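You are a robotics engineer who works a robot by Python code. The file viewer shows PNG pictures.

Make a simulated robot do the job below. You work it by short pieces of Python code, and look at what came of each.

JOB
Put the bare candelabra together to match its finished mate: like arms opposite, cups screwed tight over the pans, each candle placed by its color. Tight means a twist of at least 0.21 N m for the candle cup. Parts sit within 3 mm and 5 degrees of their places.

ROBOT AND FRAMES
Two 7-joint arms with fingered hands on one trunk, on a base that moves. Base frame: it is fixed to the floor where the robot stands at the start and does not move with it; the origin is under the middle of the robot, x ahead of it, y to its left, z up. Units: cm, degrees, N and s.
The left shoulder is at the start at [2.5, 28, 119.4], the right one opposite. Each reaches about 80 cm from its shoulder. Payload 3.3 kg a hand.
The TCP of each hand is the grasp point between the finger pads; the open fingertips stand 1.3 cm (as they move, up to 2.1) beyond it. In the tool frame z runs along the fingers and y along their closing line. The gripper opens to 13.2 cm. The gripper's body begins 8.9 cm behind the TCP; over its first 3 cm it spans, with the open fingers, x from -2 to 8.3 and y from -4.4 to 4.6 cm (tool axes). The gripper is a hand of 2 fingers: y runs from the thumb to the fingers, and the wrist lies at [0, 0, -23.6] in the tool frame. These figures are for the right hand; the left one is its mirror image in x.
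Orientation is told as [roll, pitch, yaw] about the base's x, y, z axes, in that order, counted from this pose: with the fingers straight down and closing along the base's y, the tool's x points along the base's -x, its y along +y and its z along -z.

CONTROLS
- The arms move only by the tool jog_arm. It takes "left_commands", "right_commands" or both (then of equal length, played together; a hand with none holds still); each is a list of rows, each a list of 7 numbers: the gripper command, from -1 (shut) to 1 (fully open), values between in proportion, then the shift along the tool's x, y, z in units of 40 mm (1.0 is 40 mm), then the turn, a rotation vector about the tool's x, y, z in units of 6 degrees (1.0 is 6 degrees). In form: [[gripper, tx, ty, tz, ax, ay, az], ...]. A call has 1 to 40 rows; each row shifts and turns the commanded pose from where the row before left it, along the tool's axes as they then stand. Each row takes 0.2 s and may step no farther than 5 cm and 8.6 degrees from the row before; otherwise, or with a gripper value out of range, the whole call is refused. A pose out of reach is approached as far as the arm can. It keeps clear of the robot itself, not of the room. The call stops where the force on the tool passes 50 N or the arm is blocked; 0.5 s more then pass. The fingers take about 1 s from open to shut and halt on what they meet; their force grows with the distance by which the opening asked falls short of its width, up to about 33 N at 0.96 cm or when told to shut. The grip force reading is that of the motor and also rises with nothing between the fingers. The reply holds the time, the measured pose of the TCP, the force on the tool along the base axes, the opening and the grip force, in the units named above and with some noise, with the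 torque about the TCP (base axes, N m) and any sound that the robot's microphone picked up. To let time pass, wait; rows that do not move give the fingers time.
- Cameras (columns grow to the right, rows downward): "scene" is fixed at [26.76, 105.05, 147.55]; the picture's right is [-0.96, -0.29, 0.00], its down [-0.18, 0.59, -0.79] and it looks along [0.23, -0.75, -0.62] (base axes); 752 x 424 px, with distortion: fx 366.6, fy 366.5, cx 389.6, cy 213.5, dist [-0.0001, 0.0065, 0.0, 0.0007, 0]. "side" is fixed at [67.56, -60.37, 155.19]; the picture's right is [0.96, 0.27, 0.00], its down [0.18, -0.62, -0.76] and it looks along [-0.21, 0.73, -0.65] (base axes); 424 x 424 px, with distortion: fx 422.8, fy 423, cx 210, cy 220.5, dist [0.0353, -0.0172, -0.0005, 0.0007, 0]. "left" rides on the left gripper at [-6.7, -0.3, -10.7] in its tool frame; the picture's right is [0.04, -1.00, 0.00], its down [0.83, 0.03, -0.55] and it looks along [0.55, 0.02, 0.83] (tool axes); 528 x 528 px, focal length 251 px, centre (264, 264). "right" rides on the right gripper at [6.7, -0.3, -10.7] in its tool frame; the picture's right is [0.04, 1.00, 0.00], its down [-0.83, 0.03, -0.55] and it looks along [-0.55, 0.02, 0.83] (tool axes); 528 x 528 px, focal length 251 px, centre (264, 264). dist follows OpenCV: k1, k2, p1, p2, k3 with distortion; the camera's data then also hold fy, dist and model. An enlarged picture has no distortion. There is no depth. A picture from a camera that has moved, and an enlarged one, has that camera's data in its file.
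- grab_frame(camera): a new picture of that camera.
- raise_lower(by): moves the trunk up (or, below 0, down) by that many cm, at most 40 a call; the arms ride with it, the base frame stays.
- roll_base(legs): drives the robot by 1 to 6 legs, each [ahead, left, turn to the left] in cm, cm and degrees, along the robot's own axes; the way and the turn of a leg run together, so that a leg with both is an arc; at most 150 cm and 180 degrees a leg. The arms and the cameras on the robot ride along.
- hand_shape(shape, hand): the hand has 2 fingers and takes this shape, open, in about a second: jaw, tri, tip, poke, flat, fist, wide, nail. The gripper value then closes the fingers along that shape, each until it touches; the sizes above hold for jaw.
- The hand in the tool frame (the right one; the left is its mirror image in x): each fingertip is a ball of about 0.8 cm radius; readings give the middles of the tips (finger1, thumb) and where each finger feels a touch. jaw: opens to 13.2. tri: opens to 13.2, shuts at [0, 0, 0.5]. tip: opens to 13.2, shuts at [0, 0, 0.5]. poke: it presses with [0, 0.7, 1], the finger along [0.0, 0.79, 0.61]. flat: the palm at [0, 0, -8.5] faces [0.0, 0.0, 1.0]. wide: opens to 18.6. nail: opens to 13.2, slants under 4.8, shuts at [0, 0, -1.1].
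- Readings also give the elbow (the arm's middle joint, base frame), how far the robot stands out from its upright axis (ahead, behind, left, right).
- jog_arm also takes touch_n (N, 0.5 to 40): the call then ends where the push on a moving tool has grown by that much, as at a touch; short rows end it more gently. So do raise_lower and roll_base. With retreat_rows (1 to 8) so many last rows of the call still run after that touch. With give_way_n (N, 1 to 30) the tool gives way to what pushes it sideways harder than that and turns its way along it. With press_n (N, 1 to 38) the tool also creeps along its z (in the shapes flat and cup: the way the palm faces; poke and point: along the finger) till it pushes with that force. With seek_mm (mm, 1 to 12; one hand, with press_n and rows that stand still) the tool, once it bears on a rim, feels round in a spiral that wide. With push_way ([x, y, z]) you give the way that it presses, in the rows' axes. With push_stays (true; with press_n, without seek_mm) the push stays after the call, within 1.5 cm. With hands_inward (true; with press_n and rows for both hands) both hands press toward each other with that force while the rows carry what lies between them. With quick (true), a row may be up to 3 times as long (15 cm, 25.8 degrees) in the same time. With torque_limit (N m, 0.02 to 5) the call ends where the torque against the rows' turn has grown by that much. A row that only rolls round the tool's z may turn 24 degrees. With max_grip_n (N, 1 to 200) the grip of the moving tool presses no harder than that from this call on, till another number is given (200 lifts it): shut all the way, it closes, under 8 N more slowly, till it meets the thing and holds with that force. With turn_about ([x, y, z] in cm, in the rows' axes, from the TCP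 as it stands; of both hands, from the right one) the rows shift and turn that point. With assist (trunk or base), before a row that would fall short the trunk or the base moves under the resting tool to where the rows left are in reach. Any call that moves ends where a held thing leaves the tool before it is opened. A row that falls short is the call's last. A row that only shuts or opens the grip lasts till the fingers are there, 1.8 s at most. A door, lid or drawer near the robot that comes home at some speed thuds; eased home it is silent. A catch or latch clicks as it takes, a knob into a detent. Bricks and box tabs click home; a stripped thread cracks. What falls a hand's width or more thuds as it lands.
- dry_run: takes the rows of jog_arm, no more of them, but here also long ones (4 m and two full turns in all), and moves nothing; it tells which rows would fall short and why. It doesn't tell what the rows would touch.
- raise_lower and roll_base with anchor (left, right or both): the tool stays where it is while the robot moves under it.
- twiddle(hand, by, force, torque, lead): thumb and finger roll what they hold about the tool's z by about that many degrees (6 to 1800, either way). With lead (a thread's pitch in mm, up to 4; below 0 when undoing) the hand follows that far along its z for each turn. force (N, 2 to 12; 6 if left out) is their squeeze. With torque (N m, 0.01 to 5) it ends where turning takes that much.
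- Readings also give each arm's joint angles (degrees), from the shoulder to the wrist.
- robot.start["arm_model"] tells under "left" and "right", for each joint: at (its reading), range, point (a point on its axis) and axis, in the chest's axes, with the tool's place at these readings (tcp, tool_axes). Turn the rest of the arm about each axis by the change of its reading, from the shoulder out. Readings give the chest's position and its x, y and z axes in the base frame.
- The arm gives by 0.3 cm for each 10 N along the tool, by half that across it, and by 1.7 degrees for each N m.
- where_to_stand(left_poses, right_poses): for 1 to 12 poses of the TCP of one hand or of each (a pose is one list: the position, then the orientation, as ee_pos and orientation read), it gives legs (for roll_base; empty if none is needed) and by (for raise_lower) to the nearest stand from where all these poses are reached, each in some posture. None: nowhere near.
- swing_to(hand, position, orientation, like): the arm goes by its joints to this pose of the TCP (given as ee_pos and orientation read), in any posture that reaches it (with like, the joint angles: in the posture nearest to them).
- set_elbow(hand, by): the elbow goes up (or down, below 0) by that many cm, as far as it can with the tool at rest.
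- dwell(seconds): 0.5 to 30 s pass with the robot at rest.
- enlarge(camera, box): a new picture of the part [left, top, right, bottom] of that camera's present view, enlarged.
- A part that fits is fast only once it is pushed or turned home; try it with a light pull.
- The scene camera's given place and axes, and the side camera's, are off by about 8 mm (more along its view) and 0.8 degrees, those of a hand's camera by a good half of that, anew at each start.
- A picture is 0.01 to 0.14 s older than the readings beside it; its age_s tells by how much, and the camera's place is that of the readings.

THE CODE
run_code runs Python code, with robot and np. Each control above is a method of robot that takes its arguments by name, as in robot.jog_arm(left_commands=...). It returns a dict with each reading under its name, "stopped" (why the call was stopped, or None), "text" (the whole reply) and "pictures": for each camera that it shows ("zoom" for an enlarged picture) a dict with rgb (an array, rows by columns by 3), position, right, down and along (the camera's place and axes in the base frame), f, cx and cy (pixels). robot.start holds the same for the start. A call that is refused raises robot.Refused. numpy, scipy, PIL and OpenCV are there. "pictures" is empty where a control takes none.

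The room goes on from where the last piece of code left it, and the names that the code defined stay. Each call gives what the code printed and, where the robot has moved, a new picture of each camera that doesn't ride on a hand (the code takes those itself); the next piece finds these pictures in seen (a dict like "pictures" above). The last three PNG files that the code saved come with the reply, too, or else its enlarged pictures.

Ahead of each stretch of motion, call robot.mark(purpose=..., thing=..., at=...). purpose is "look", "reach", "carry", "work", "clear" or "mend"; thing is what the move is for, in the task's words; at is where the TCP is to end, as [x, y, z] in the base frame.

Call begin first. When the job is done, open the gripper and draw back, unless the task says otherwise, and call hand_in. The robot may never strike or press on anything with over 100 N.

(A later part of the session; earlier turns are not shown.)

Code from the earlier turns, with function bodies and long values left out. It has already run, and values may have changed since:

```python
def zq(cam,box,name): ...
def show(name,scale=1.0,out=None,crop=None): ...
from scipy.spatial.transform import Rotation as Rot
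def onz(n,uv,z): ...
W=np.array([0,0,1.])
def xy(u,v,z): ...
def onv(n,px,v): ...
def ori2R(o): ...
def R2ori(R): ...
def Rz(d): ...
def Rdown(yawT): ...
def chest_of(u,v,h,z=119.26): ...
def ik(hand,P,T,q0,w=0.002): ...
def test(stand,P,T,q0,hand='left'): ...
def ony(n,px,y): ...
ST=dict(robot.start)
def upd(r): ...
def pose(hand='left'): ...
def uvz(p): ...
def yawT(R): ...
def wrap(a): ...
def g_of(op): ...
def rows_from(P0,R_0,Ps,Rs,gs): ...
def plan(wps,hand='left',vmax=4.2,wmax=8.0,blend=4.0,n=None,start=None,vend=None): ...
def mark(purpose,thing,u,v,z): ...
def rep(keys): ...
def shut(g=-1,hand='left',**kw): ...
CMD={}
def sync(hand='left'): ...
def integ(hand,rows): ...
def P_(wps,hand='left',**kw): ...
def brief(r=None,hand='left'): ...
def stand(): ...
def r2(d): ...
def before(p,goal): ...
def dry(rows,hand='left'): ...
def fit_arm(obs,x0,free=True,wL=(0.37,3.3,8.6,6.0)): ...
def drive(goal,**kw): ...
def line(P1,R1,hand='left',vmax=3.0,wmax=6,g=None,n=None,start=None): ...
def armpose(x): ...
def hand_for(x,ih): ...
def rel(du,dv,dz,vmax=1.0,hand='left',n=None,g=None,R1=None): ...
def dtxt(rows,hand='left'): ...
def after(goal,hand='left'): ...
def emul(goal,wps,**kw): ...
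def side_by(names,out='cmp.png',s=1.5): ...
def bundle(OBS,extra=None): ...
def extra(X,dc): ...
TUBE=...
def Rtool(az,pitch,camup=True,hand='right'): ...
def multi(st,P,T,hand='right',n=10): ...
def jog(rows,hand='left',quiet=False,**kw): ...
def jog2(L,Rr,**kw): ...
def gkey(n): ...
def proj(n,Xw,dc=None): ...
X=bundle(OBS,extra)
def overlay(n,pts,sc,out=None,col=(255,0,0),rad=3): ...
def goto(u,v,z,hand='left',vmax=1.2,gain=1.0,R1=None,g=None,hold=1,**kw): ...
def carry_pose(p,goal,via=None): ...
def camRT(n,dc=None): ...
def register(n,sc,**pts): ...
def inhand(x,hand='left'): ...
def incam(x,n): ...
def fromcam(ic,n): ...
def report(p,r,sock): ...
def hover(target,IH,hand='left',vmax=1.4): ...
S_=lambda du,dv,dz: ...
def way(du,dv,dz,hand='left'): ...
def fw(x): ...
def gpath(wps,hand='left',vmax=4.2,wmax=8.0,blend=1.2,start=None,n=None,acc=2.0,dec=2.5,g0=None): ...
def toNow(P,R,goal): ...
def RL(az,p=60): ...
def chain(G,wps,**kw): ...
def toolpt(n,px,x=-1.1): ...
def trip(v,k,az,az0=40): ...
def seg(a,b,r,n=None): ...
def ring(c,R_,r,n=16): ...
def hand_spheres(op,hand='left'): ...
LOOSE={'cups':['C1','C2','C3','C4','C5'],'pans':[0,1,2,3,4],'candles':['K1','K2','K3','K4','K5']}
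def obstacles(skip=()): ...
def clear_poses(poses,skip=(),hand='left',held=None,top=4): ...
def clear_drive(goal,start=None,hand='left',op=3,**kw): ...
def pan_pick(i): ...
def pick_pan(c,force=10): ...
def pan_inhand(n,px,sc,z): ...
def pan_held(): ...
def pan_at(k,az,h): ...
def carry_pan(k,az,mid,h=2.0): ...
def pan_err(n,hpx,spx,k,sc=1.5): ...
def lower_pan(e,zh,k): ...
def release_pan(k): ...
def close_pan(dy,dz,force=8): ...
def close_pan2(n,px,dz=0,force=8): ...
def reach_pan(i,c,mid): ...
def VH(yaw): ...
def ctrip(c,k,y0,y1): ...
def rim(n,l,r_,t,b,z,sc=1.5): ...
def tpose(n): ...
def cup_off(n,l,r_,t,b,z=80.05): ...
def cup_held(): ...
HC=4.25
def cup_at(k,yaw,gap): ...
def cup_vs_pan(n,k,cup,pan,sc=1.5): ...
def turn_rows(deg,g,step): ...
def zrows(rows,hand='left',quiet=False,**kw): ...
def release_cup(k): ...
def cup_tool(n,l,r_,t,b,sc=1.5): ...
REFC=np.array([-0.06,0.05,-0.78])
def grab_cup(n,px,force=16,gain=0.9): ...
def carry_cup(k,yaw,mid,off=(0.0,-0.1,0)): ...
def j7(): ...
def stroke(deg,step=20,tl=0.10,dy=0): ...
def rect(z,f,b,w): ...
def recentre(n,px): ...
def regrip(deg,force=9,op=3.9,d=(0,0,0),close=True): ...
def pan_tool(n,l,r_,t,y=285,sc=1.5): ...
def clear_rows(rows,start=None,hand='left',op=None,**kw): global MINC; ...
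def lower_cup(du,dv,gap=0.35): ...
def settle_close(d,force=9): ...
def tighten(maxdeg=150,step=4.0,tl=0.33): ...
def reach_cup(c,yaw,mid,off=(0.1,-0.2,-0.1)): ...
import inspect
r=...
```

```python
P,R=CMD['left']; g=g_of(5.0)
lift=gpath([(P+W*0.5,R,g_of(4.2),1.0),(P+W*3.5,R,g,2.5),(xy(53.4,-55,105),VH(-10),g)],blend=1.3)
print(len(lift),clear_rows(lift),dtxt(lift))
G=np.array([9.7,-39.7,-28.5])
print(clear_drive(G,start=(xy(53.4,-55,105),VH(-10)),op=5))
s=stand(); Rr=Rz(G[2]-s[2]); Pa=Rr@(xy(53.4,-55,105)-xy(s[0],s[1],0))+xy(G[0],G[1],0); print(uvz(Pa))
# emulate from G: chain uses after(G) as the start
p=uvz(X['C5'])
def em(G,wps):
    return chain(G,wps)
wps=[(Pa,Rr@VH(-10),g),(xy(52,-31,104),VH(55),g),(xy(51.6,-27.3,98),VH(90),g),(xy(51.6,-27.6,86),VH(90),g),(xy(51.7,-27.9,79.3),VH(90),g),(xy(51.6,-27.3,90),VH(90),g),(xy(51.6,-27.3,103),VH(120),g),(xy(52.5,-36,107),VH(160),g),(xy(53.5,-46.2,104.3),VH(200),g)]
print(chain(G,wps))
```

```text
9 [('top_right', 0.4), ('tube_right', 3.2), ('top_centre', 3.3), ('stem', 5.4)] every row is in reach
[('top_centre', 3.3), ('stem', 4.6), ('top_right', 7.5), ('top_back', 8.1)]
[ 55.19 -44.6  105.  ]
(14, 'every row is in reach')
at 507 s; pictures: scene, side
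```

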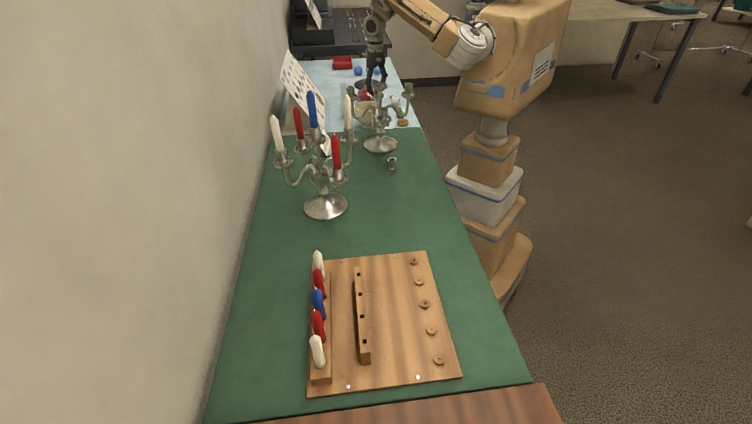

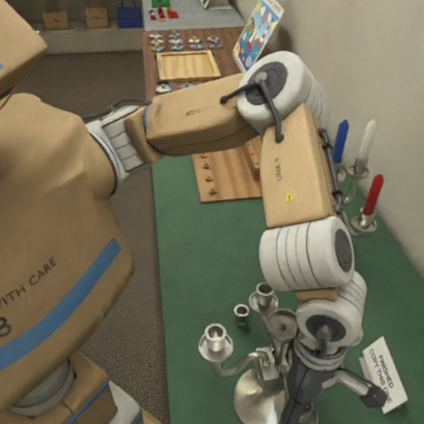

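```python
mark('clear','candle cup',53.4,-55,105); r=jog(lift)
mark('reach','candle cup',51.7,-27.9,79.3); r=drive(G)
P,R=CMD['left']; p=uvz(X['C5']); Pt=xy(p[0]+0.1,p[1]-0.2,79.25); yaw=90
w=[(xy(52,-31,104),VH(55),g),(xy(51.6,-27.2,98),VH(yaw),g),(Pt+W*7,VH(yaw),g),(Pt+W*2.6,VH(yaw),g,3.2),(Pt,VH(yaw),g,1.5)]
rows=gpath(w,blend=1.3)+[[g,0,0,0,0,0,0]]; print(len(rows),clear_rows(rows)); t=dtxt(rows); print(t)
if t.startswith('every') and MINC>0.5:
    r=jog(rows)
    zq('left',[170,150,370,350],'l1'); show('l1',1.5)
```

```text
t=509.1 stop=None uvz=[ 53.39 -55.24 105.08] cmd=[ 53.4 -55.  105. ] yaw=-9.9 tilt=[0.  0.1] F=[ 0.4 -1.1  0.6] Tq=[ 0.05 -0.01  0.  ] op=4.9 gf=0.1 q=[ 132.   12. -120.   86.  -72.   40.  -76.] elb=[ 51. -33. 137.] base=[ 10.85 -38.19 -43.9 ]
   | stops so far: 2
t=510.3 stop=None uvz=[ 55.34 -44.58 105.02] cmd=[ 55.29 -44.35 104.94] yaw=5.7 tilt=[-0.1 -0. ] F=[-0.  -0.1 -1.2] Tq=[0.02 0.   0.01] op=4.9 gf=0.0 q=[ 132.   12. -120.   86.  -72.   40.  -76.] elb=[ 47. -24. 137.] base=[  9.52 -39.64 -28.7 ]
   | stops so far: 2
20 [('C5', 0.9), ('top_left', 1.3), ('top_centre', 3.2), ('tube_left', 3.6)]
every row is in reach
t=514.4 stop=None uvz=[ 51.52 -28.25  79.29] cmd=[ 51.7  -27.95  79.25] yaw=90.5 tilt=[-0.2  0.2] F=[-0.2  0.4  0.7] Tq=[-0.03 -0.01  0.02] op=4.89 gf=0.0 q=[  96.   44. -124.  117.  -60.  -10.    8.] elb=[ 54. -11. 120.] base=[  9.52 -39.64 -28.7 ]
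   | stops so far: 2
at 514 s; pictures: scene, side, l1.png
```

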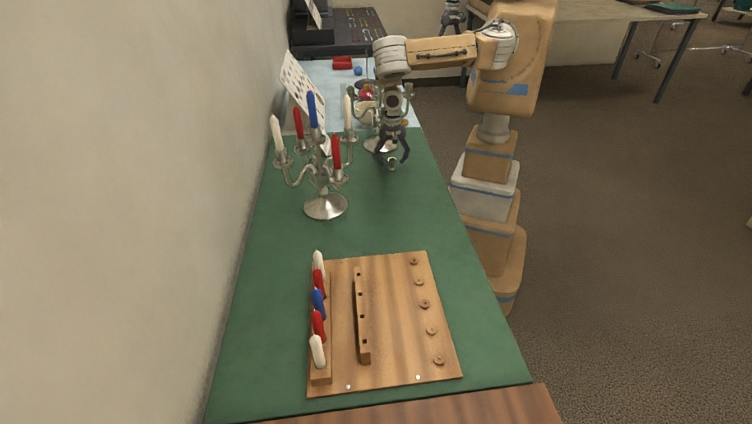

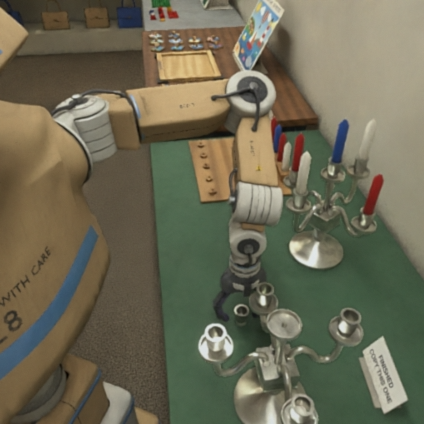

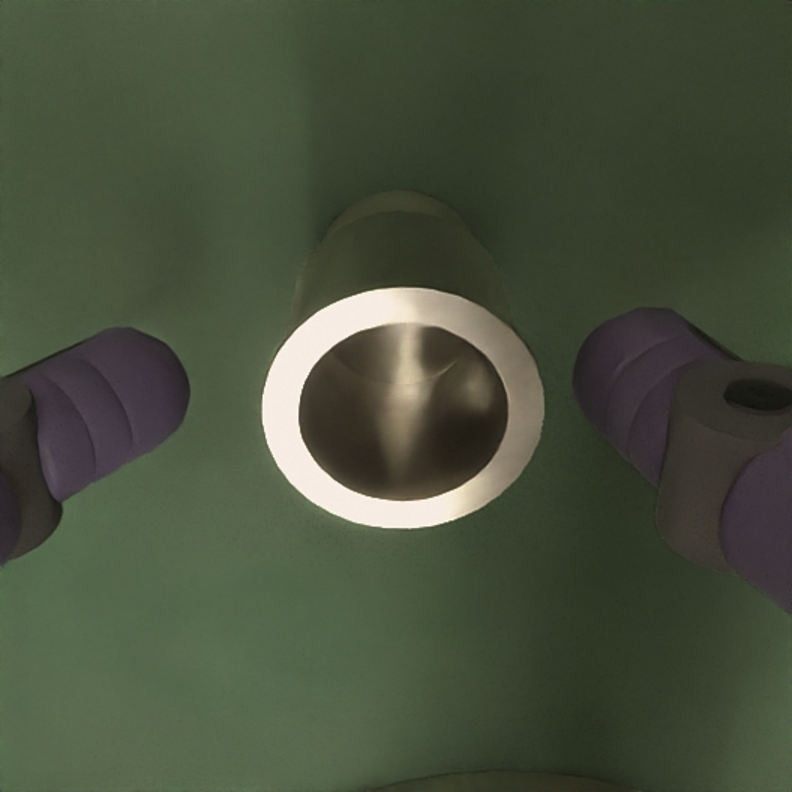

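```python
print(cup_tool('l1',262,545,287,529)-REFC)
r=grab_cup('l1',(262,545,287,529))
zq('left',[170,150,370,350],'l1'); show('l1',1.5)
```

```text
[-0.28 -0.29 -0.02]
offset in tool [-0.28 -0.29 -0.02]
t=516.5 stop=None uvz=[ 51.72 -27.96  79.26] cmd=[ 51.96 -27.7   79.25] yaw=90.5 tilt=[-0.2  0.2] F=[ 0.1 -0.5 -0.9] Tq=[-0.03  0.01  0.01] op=2.64 gf=15.4 q=[  96.   44. -124.  116.  -60.  -10.    7.] elb=[ 54. -11. 120.] base=[  9.52 -39.64 -28.7 ]
   | left_mean force: [-0.2, 0.09, 0.22] | left_touch: [[0.01, 1.83, 0.41], [0.08, -1.05, 0.34]] | right_mean force: [-0.05, -0.12, -0.21] | stops so far: 2
at 516 s; pictures: scene, side, l1.png
```

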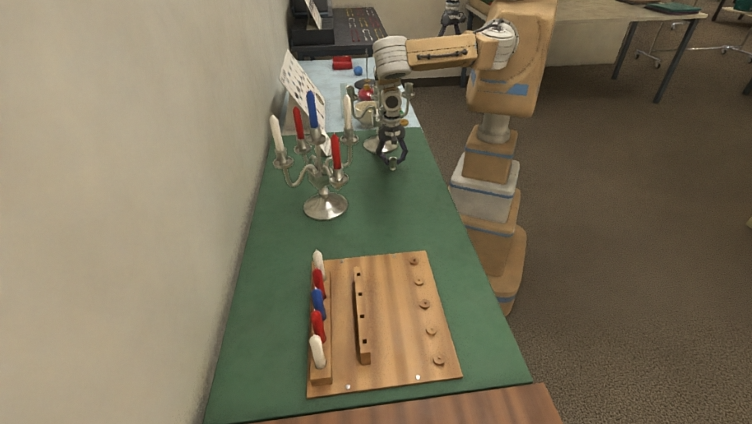

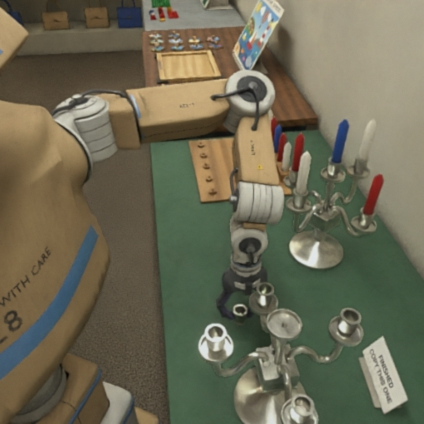

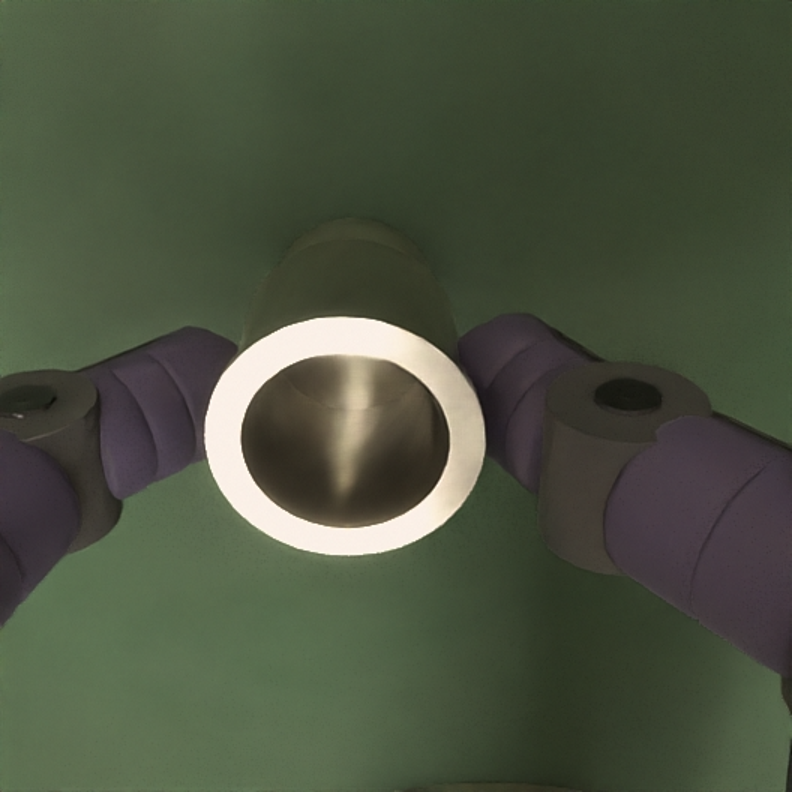

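```python
CUP=cup_tool('l1',204,486,317,556); print(CUP.round(2),HC)
LOOSE['cups'].remove('C5')
rows,Pt=carry_cup('centre',200,[(51.6,-27.2,96,100),(51.6,-28.5,105,130),(52.5,-37,108,165)]); print(dtxt(rows),uvz(Pt))
```

```text
[-0.1   0.43 -0.98] 4.25
21 [('stem', 1.3), ('top_left', 1.5), ('tube_left', 3.9), ('top_front', 8.0)]
every row is in reach [ 53.49 -45.85 104.43]
at 516 s; pictures: scene, side
```

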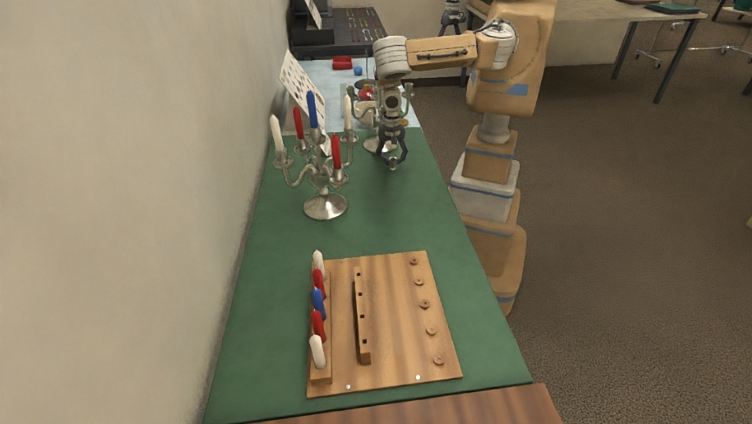

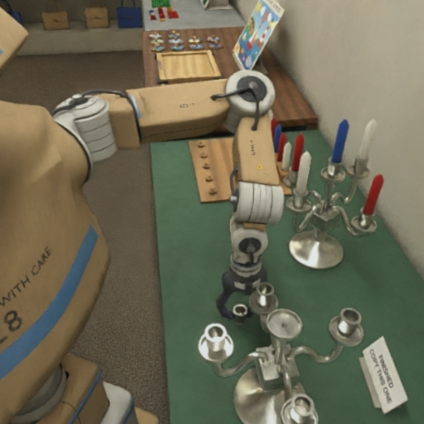

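```python
mark('carry','candle cup',*uvz(Pt)); r=jog(rows)
zq('left',[170,150,370,350],'l1'); show('l1',1.5)
zq('scene',[356,76,396,99],'s1'); show('s1',2)
```

```text
t=521.7 stop=None uvz=[ 53.36 -46.02 104.59] cmd=[ 53.49 -45.95 104.43] yaw=-159.7 tilt=[0.3 0. ] F=[-0.5 -0.6  0.1] Tq=[ 0.    0.01 -0.01] op=2.58 gf=15.5 q=[ 130.   10. -118.   87.  -73.   38.  122.] elb=[ 47. -25. 137.] base=[  9.52 -39.64 -28.7 ]
   | left_touch: [[0.02, 1.85, 0.46], [-0.01, -1.14, 0.37]] | stops so far: 2
at 522 s; pictures: scene, side, l1.png, s1.png
```

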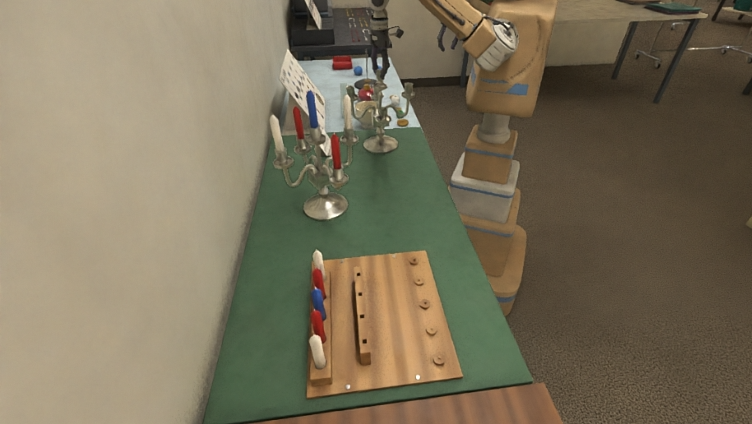

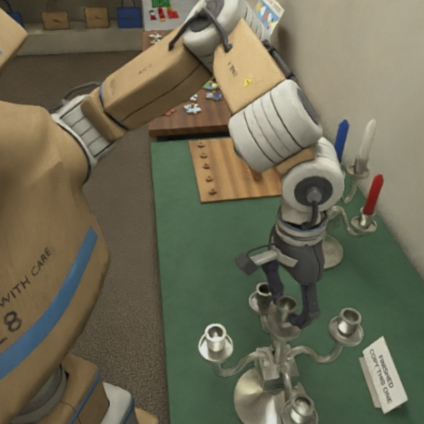

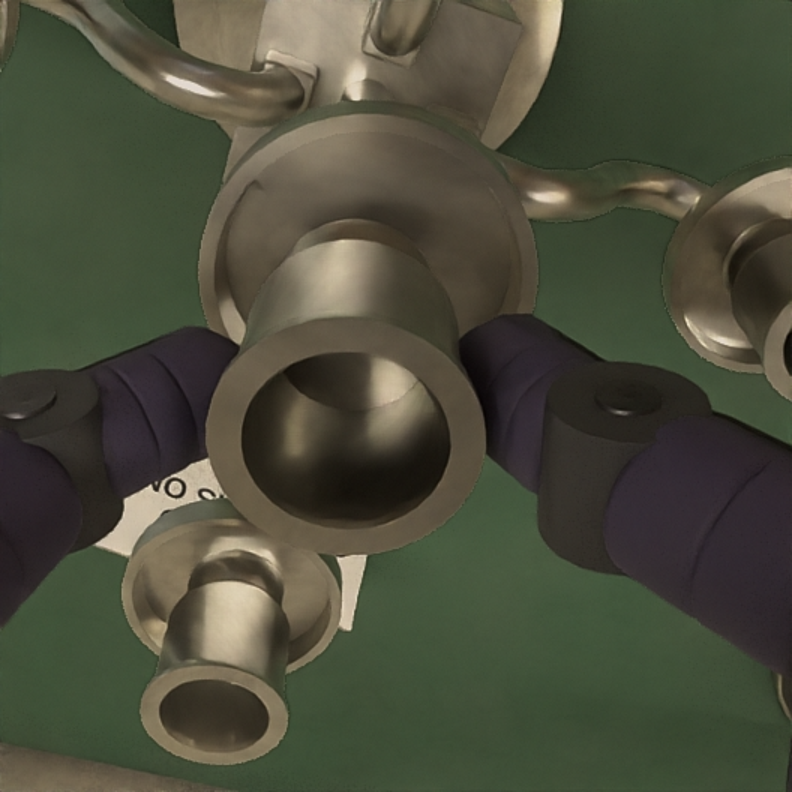

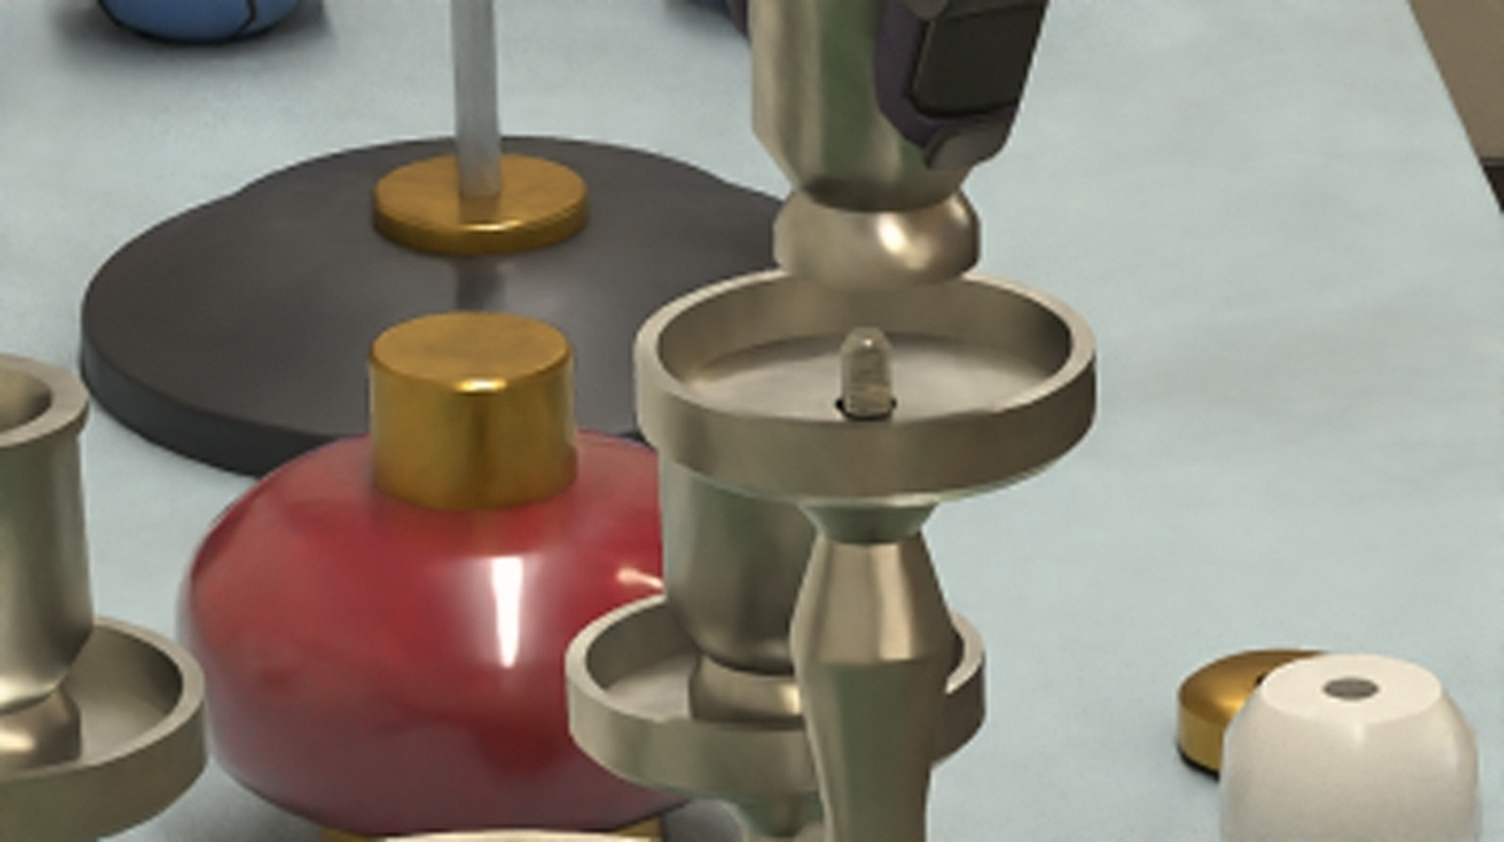

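```python
e=cup_vs_pan('l1','centre',(204,486,317,556),[(198,268),(539,262),(370,113)]); print(e.round(2))
```

```text
rim centre [ 53.47 -46.54 105.57] dia 3.2 3.24
cup in tool [-0.1   0.43 -0.98] pan dia 5.45 pan centre [ 53.76 -46.16 100.18] foot [ 53.47 -46.52 101.32] pan-foot [0.29 0.36 0.  ] gap 0.86
[0.29 0.36 0.  ]
at 522 s; pictures: none, as the robot has not moved
```

```python
r=lower_cup(0.16,0.25,gap=0.75)
zq('left',[170,150,370,350],'l1'); show('l1',1.5)
zq('scene',[356,76,396,99],'s1'); show('s1',2)
```

```text
t=523.8 stop=stopped in row 8 (left hand): the force on the tool changed by as much as was asked; the commanded pose now lies on the row's line, as far along as the tool got uvz=[ 53.74 -45.85 103.09] cmd=[ 53.65 -45.7  103.09] yaw=-159.7 tilt=[ 0.2 -0. ] F=[ 0.3 -0.8 -2.3] Tq=[-0.   -0.03 -0.04] op=2.58 gf=16.2 q=[ 128.   11. -117.   88.  -72.   36.  123.] elb=[ 48. -25. 136.] base=[  9.52 -39.64 -28.7 ]
   | left_touch: [[-0.02, 1.78, 0.52], [0.04, -1.04, 0.39]] | stops so far: 2 | stopped in row 8 (left hand): the force on the tool changed by as much as was asked; the commanded pose now lies on the row's line, as far along as the tool got
sank 1.5
at 524 s; pictures: scene, side, l1.png, s1.png
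```

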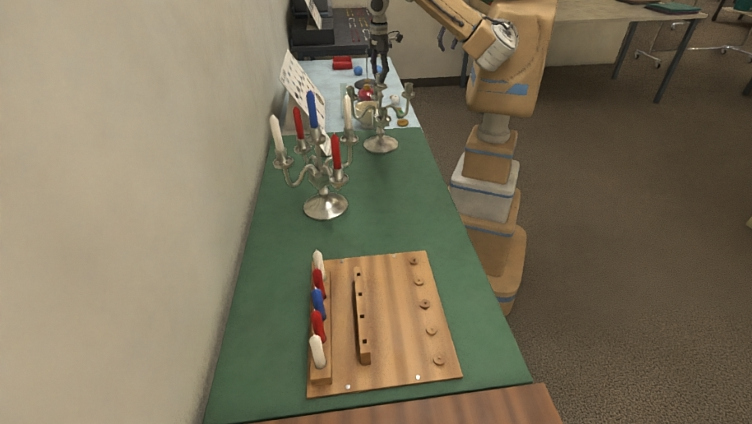

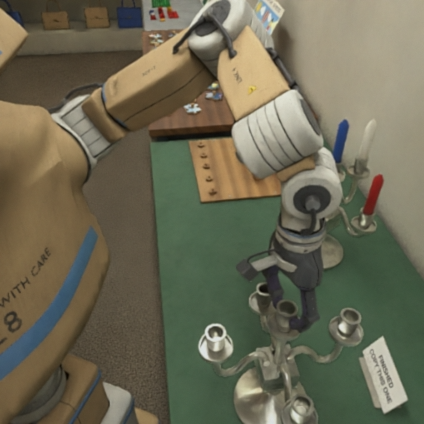

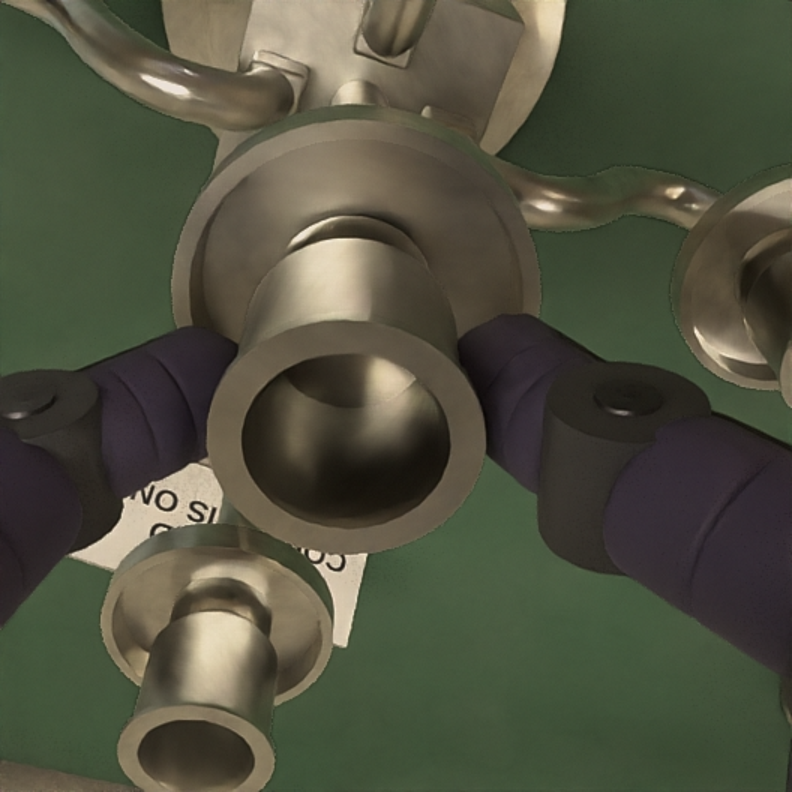

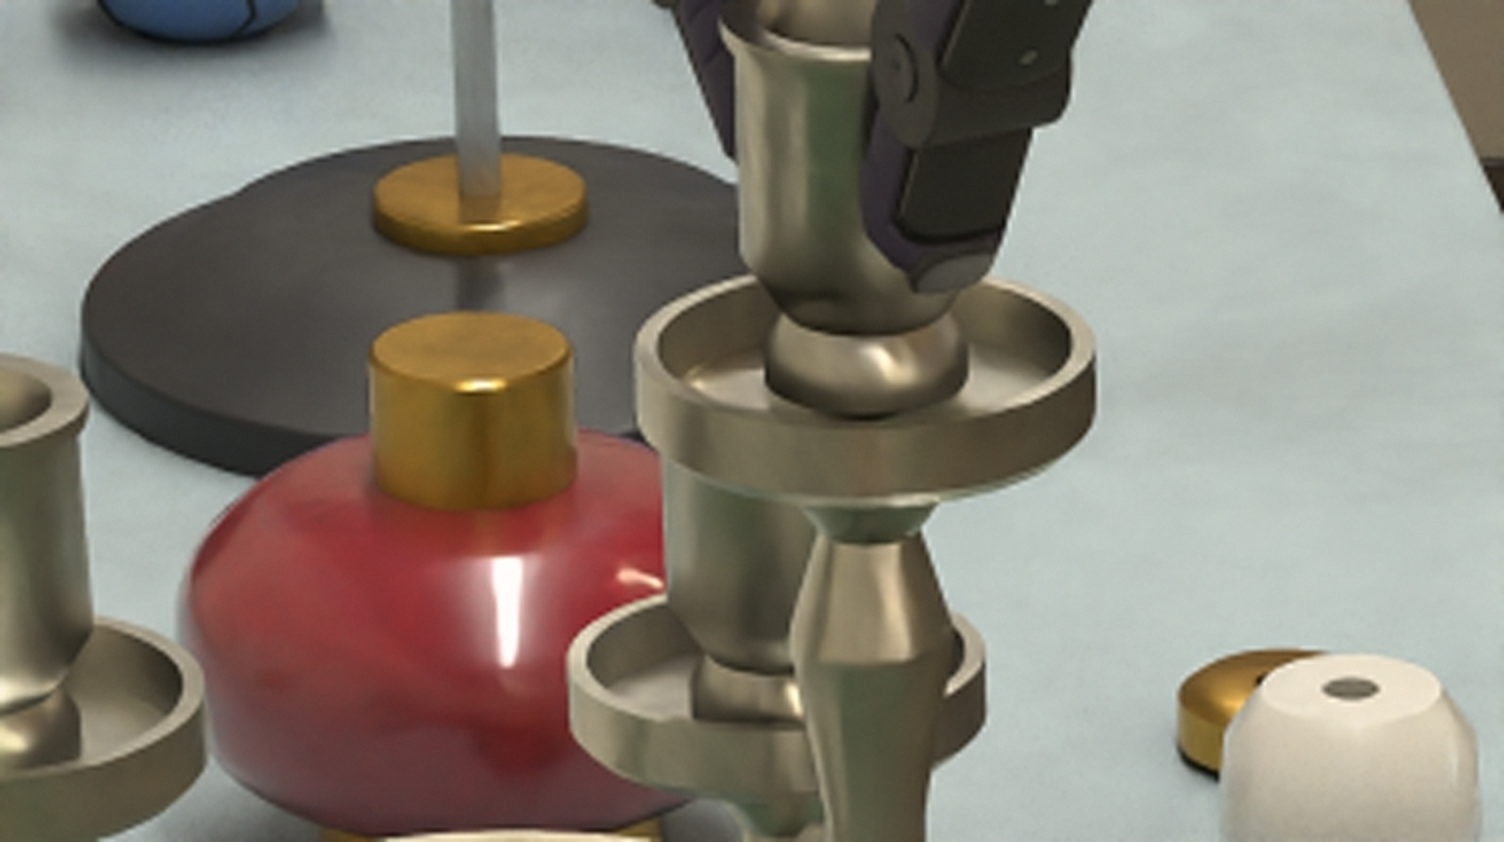

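```python
TOT=[0]; mark('work','candle cup',*uvz(CMD['left'][0]))
ta=[0.0,0.38,0]; Pc,Rc=CMD['left']; Pm0=pose()[0]; deg=280
rows=turn_rows(deg,-1,20); print(dtxt(rows))
try:
    r=upd(robot.jog_arm(left_commands=rows,press_n=2.2,torque_limit=0.12,max_grip_n=9,turn_about=ta))
except robot.Refused as ex:
    print('refused',ex); rows=turn_rows(deg,-1,8.3); print(len(rows))
    r=upd(robot.jog_arm(left_commands=rows,press_n=2.2,torque_limit=0.12,max_grip_n=9,turn_about=ta))
R2=Rc@Rot.from_rotvec([0,0,np.radians(deg)]).as_matrix()
CMD['left']=(Pc+Rc@ta-R2@ta+W*(pose()[0]-Pm0)[2],R2)
if r['stopped']: sync()
else: TOT[0]=deg
brief(r)
```

```text
every row is in reach
t=527.6 stop=None uvz=[ 53.3  -46.29 103.22] cmd=[ 53.4  -46.12 103.22] yaw=-79.8 tilt=[0. 0.] F=[0.7 0.8 1.5] Tq=[ 0.02 -0.02  0.05] op=2.52 gf=9.0 q=[ 144.   -0. -148.   95.  -29.   48. -136.] elb=[ 42. -27. 141.] base=[  9.52 -39.64 -28.7 ]
   | left_touch: [[-0.04, 1.84, 0.47], [-0.04, -1.12, 0.38]] | stops so far: 2
at 528 s; pictures: scene, side
```

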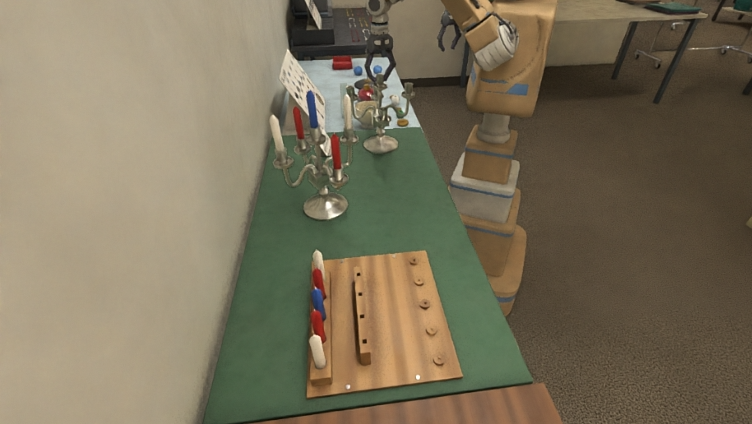

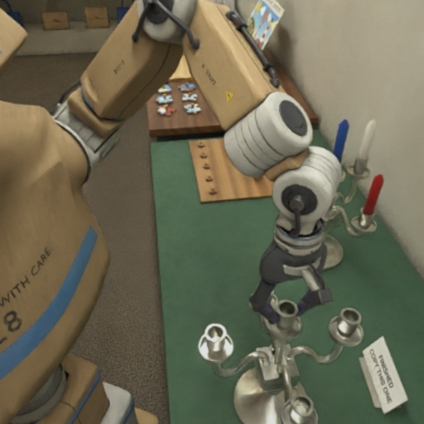

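```python
r=regrip(308,d=(0.37,0.06,0),close=False)
zq('left',[170,150,370,350],'l1'); show('l1',1.5)
```

```text
t=532.1 stop=None uvz=[ 53.79 -46.11 103.08] cmd=[ 53.77 -46.06 103.22] yaw=-131.6 tilt=[0.1 0.1] F=[-0.5  0.2 -0.9] Tq=[ 0.    0.   -0.03] op=3.92 gf=0.0 q=[ 127.   10. -117.   87.  -72.   36.  151.] elb=[ 48. -25. 136.] base=[  9.52 -39.64 -28.7 ]
   | stops so far: 2
at 532 s; pictures: scene, side, l1.png
```

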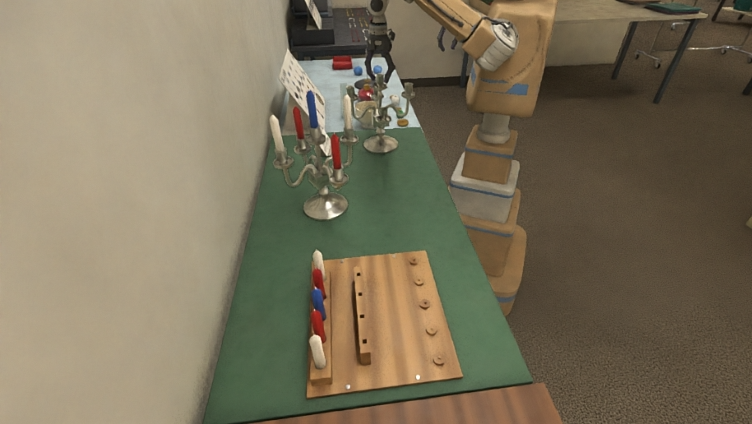

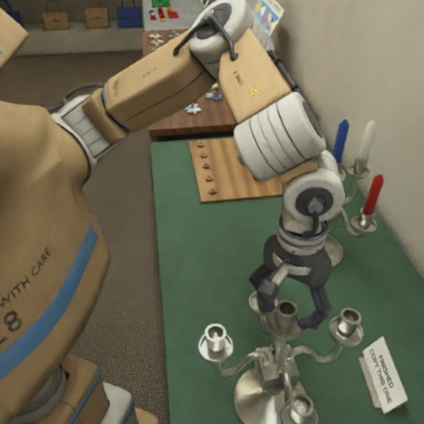

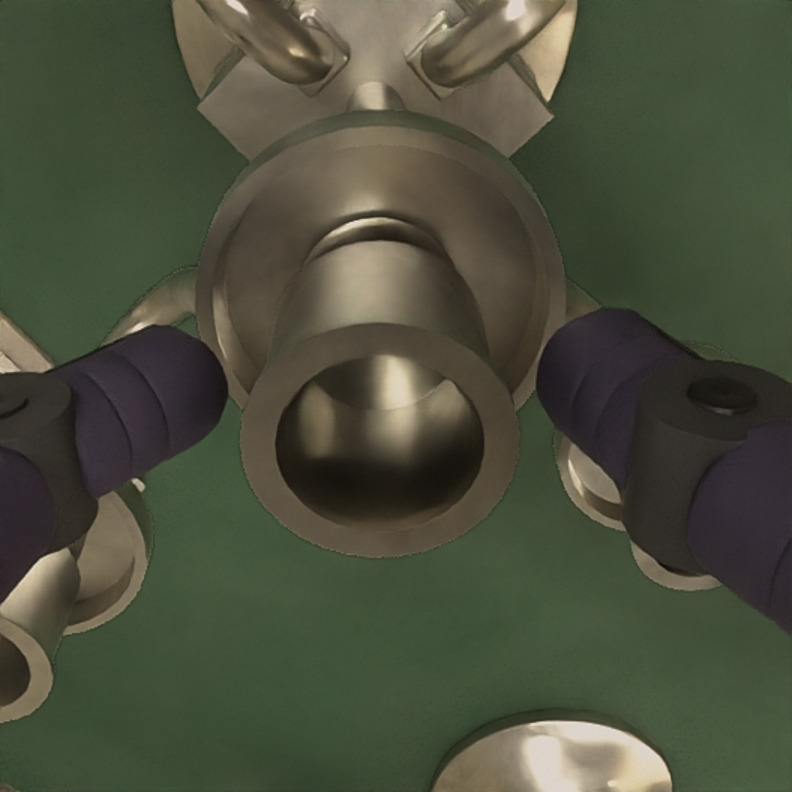

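```python
print(cup_tool('l1',240,520,322,557)-REFC)
shut(-1,max_grip_n=9)
r=stroke(316)
if r and not r['stopped']:
    r=regrip(316,d=(0,0,0.1))
```

```text
[ 0.06 -0.01 -0.12]
t=533.6 stop=None uvz=[ 53.79 -46.12 103.03] cmd=[ 53.77 -46.06 103.22] yaw=-131.8 tilt=[0.1 0.1] F=[-0.4 -0.2 -0.4] Tq=[ 0.01 -0.02 -0.01] op=2.51 gf=8.6 q=[ 127.   10. -117.   87.  -72.   36.  150.] elb=[ 48. -25. 136.] base=[  9.52 -39.64 -28.7 ]
   | left_mean force: [0.19, -0.04, 0.17] | left_touch: [[0.06, 1.49, 0.48], [-0.05, -1.41, 0.51]] | right_mean force: [-0.34, 0.04, 0.18] | stops so far: 2
turned 296.0
t=537.5 stop=None uvz=[ 53.68 -46.2  102.86] cmd=[ 53.77 -46.06 103.05] yaw=-87.7 tilt=[0.1 0.3] F=[ 1.3 -0.5  1.5] Tq=[ 0.02 -0.01  0.03] op=2.51 gf=9.3 q=[ 143.    0. -148.   94.  -30.   47. -146.] elb=[ 42. -27. 141.] base=[  9.52 -39.64 -28.7 ]
   | left_touch: [[0.06, 1.53, 0.49], [0.03, -1.4, 0.4]] | stops so far: 2
total 596
t=543.3 stop=None uvz=[ 53.63 -46.27 102.84] cmd=[ 53.77 -46.06 103.15] yaw=-131.7 tilt=[-0.2  0.2] F=[-0.3  0.3 -0.1] Tq=[0.02 0.   0.04] op=2.61 gf=9.4 q=[ 127.   11. -117.   88.  -71.   36.  151.] elb=[ 48. -25. 136.] base=[  9.52 -39.64 -28.7 ]
   | left_touch: [[-0.08, 1.52, 0.5], [0.04, -1.52, 0.41]] | stops so far: 2
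at 543 s; pictures: scene, side
```

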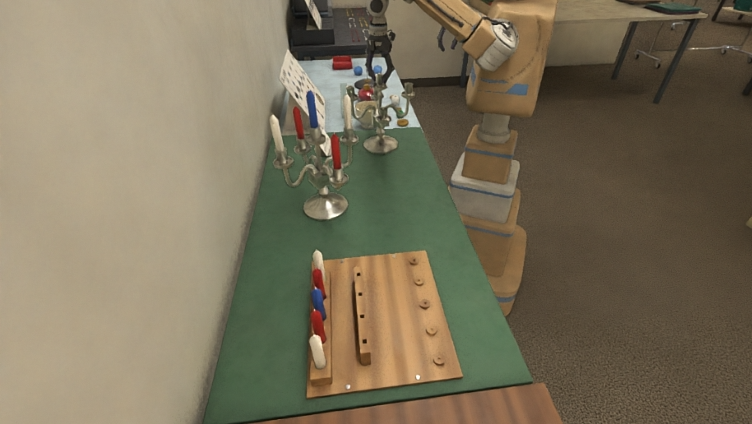

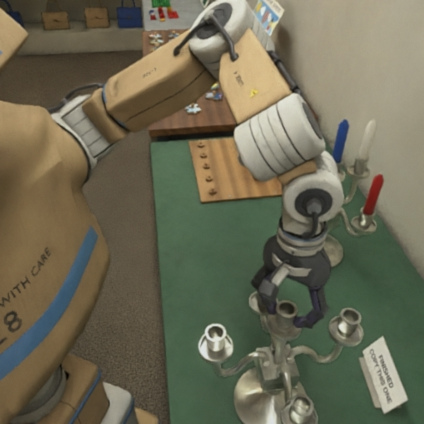

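```python
r=stroke(316)
if r and not r['stopped']:
    r=regrip(300,d=(0.02,0.02,0.12))
    r=stroke(150)
zq('scene',[335,70,425,130],'s0'); show('s0',1.5)
```

```text
turned 296.9
t=547.3 stop=None uvz=[ 53.68 -46.25 102.66] cmd=[ 53.77 -46.06 102.97] yaw=-88.0 tilt=[-0.2  0.1] F=[ 0.3 -0.8  1.9] Tq=[-0.01  0.03  0.03] op=2.49 gf=8.7 q=[ 143.    0. -148.   95.  -29.   47. -146.] elb=[ 42. -27. 141.] base=[  9.52 -39.64 -28.7 ]
   | left_touch: [[-0.05, 1.52, 0.54], [0.03, -1.56, 0.51]] | stops so far: 2
total 912
t=552.9 stop=None uvz=[ 53.7  -46.23 102.68] cmd=[ 53.79 -46.04 103.09] yaw=-147.8 tilt=[0.1 0.1] F=[ 0.7 -0.3  0.6] Tq=[-0.02 -0.    0.02] op=2.65 gf=9.7 q=[ 127.   11. -117.   88.  -72.   35.  135.] elb=[ 48. -25. 136.] base=[  9.52 -39.64 -28.7 ]
   | left_touch: [[-0.05, 1.47, 0.51], [0.13, -1.44, 0.47]] | stops so far: 2
turned 139.2
t=555.2 stop=None uvz=[ 53.72 -46.27 102.72] cmd=[ 53.79 -46.04 103.13] yaw=61.9 tilt=[0.2 0.4] F=[ 0.8 -2.4  2. ] Tq=[-0.02 -0.05 -0.01] op=2.53 gf=8.9 q=[ 137.    5. -136.   92.  -47.   44.   -4.] elb=[ 44. -26. 139.] base=[  9.52 -39.64 -28.7 ]
   | left_touch: [[-0.05, 1.45, 0.5], [0.17, -1.52, 0.38]] | stops so far: 2
total 1062
at 555 s; pictures: scene, side, s0.png
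```

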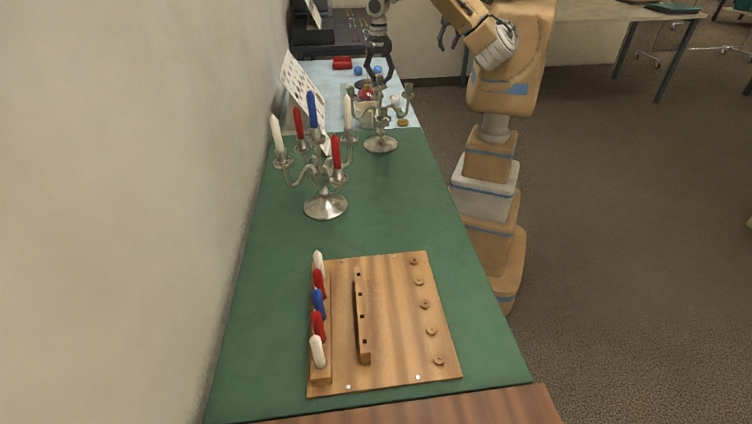

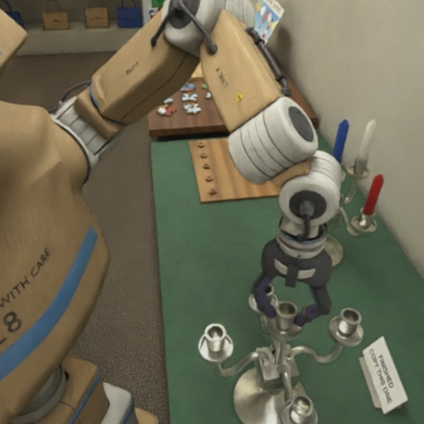

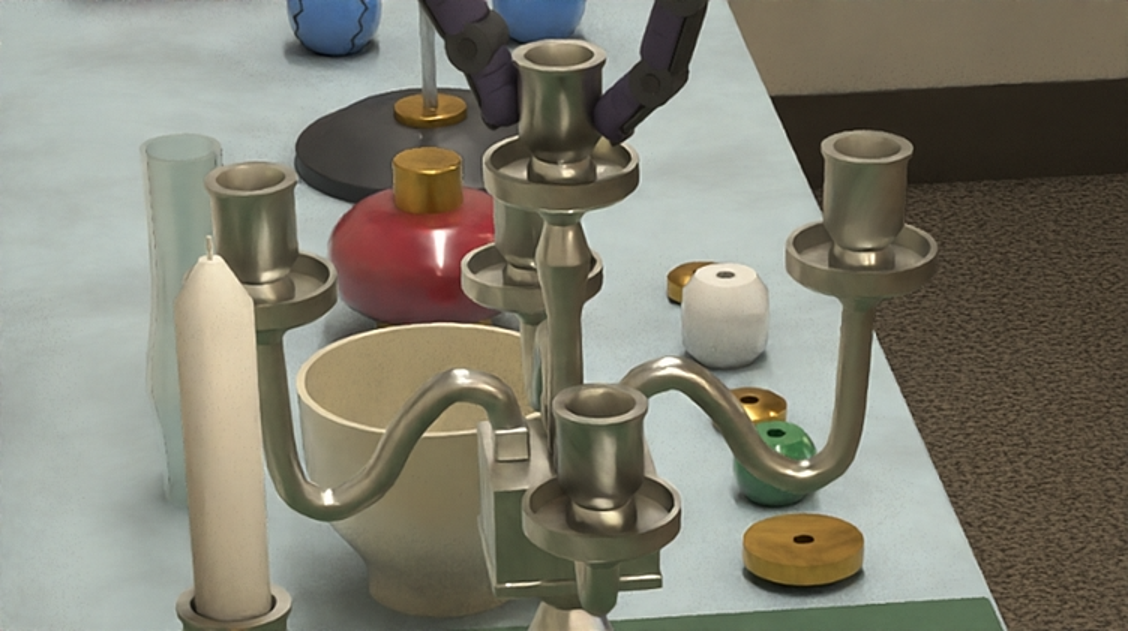

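```python
y0=yawT(pose()[1]); rows=[[-1,0,0,0,0,0,1.2]]*6+[[-1,0,0,0,0,0,3.5/6]]*19
print(dtxt(rows))
r=zrows(rows,torque_limit=0.33,max_grip_n=24,press_n=5); got=(y0-yawT(pose()[1]))%360; TOT[0]+=got; print(got,TOT)
zq('scene',[335,70,425,130],'s1'); show('s1',1.5)
```

```text
every row is in reach
turned 100.7
t=562.6 stop=None uvz=[ 53.57 -46.1  102.51] cmd=[ 53.79 -46.04 102.92] yaw=-47.1 tilt=[0.3 0.3] F=[-3.1  1.5  3. ] Tq=[ 0.06 -0.02  0.11] op=2.57 gf=23.9 q=[ 142.   -0. -148.   95.  -30.   47. -105.] elb=[ 42. -28. 141.] base=[  9.52 -39.64 -28.7 ]
   | left_touch: [[-0.06, 1.56, 0.38], [-0.05, -1.46, 0.4]] | stops so far: 2
109.0 [np.float64(1171.0)]
at 563 s; pictures: scene, side, s1.png
```

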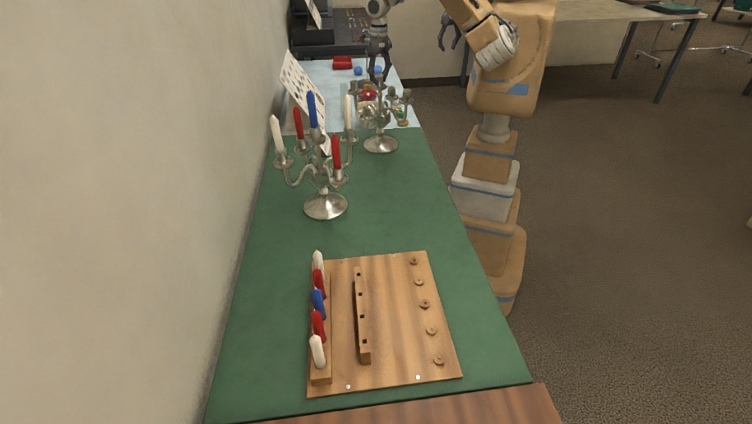

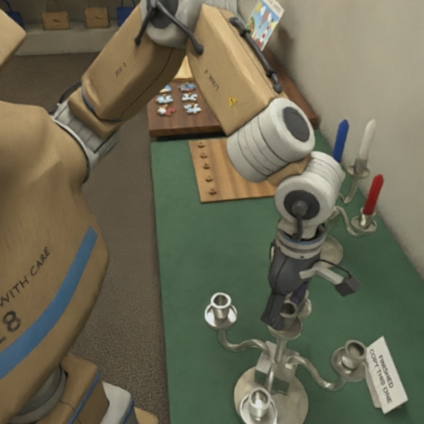

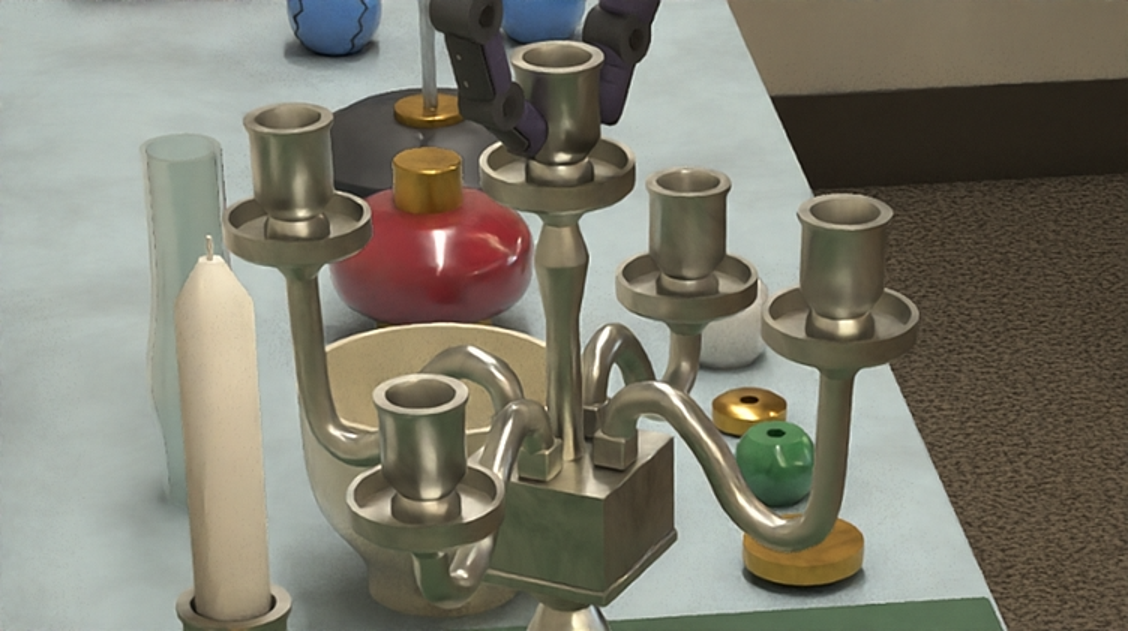

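```python
def pt(n,x,y,z,sc=1.5): return uvz(onz(n,np.array([x,y])/sc,z))
A={'front':pt('s0',867,146,100.2),'left':pt('s0',600,402,96.0),'back':pt('s0',252,179,100.2),'centre':pt('s0',559,54,103.9)}
B={'front':pt('s1',846,210,100.2),'left':pt('s1',419,391,96.0),'back':pt('s1',288,117,100.2),'right':pt('s1',688,181,96.0),'centre':pt('s1',557,56,103.8)}
for k in B: print(k,A.get(k,np.zeros(3)).round(2),B[k].round(2))
ang=lambda d:np.degrees(np.arctan2(d[1],d[0]))
print(ang(A['back']-A['front']),ang(B['back']-B['front']),ang(B['left']-B['right'])-90)
print(TUBE)
print(pose('right'),uvz(pose('right')[0]),ST['right_joint angles'])
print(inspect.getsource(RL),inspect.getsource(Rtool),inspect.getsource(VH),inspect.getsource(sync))
```

```text
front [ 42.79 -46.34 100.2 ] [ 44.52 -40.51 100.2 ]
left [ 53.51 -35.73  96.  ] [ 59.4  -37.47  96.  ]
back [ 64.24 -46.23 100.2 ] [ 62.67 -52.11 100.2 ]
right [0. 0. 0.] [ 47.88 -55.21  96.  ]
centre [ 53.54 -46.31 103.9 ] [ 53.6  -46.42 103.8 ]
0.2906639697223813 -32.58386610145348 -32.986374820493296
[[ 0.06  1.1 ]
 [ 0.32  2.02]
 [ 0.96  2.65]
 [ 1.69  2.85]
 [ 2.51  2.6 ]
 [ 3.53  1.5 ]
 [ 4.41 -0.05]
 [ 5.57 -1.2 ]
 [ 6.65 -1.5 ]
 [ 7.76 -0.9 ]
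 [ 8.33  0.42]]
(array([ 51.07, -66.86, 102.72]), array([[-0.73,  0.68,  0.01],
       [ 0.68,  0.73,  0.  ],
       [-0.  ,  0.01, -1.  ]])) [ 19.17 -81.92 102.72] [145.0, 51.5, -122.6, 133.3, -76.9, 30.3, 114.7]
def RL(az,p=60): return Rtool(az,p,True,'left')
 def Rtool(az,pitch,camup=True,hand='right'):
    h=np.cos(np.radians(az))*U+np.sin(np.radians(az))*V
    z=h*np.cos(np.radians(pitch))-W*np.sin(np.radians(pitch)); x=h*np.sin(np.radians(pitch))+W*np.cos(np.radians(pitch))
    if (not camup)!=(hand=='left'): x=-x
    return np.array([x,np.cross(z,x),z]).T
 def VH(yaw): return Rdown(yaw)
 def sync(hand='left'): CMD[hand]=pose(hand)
at 563 s; pictures: none, as the robot has not moved
```

```python
mark('mend','candelabra',*uvz(CMD['left'][0]+W*0.25))
Pc,Rc=CMD['left']
r=jog([[-1,0,0,-0.03,0,0,0],[-1,0,0,-0.03,0,0,-0.3]]+[[-1,0,0,0,0,0,-0.6]]*3+[[-1,0,0,0,0,0,0]]*0)
zq('scene',[335,70,425,130],'s1'); show('s1',1.5)
```

```text
t=564.2 stop=None uvz=[ 53.69 -46.19 102.48] cmd=[ 53.79 -46.04 103.16] yaw=-34.9 tilt=[-0.   0.1] F=[-0.  -1.7  0.6] Tq=[-0.04 -0.   -0.1 ] op=2.57 gf=23.9 q=[ 138.    4. -139.   93.  -43.   44.  -99.] elb=[ 44. -26. 140.] base=[  9.52 -39.64 -28.7 ]
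   | left_touch: [[0.14, 1.48, 0.48], [-0.1, -1.38, 0.35]] | stops so far: 2
at 564 s; pictures: scene, side, s1.png
```

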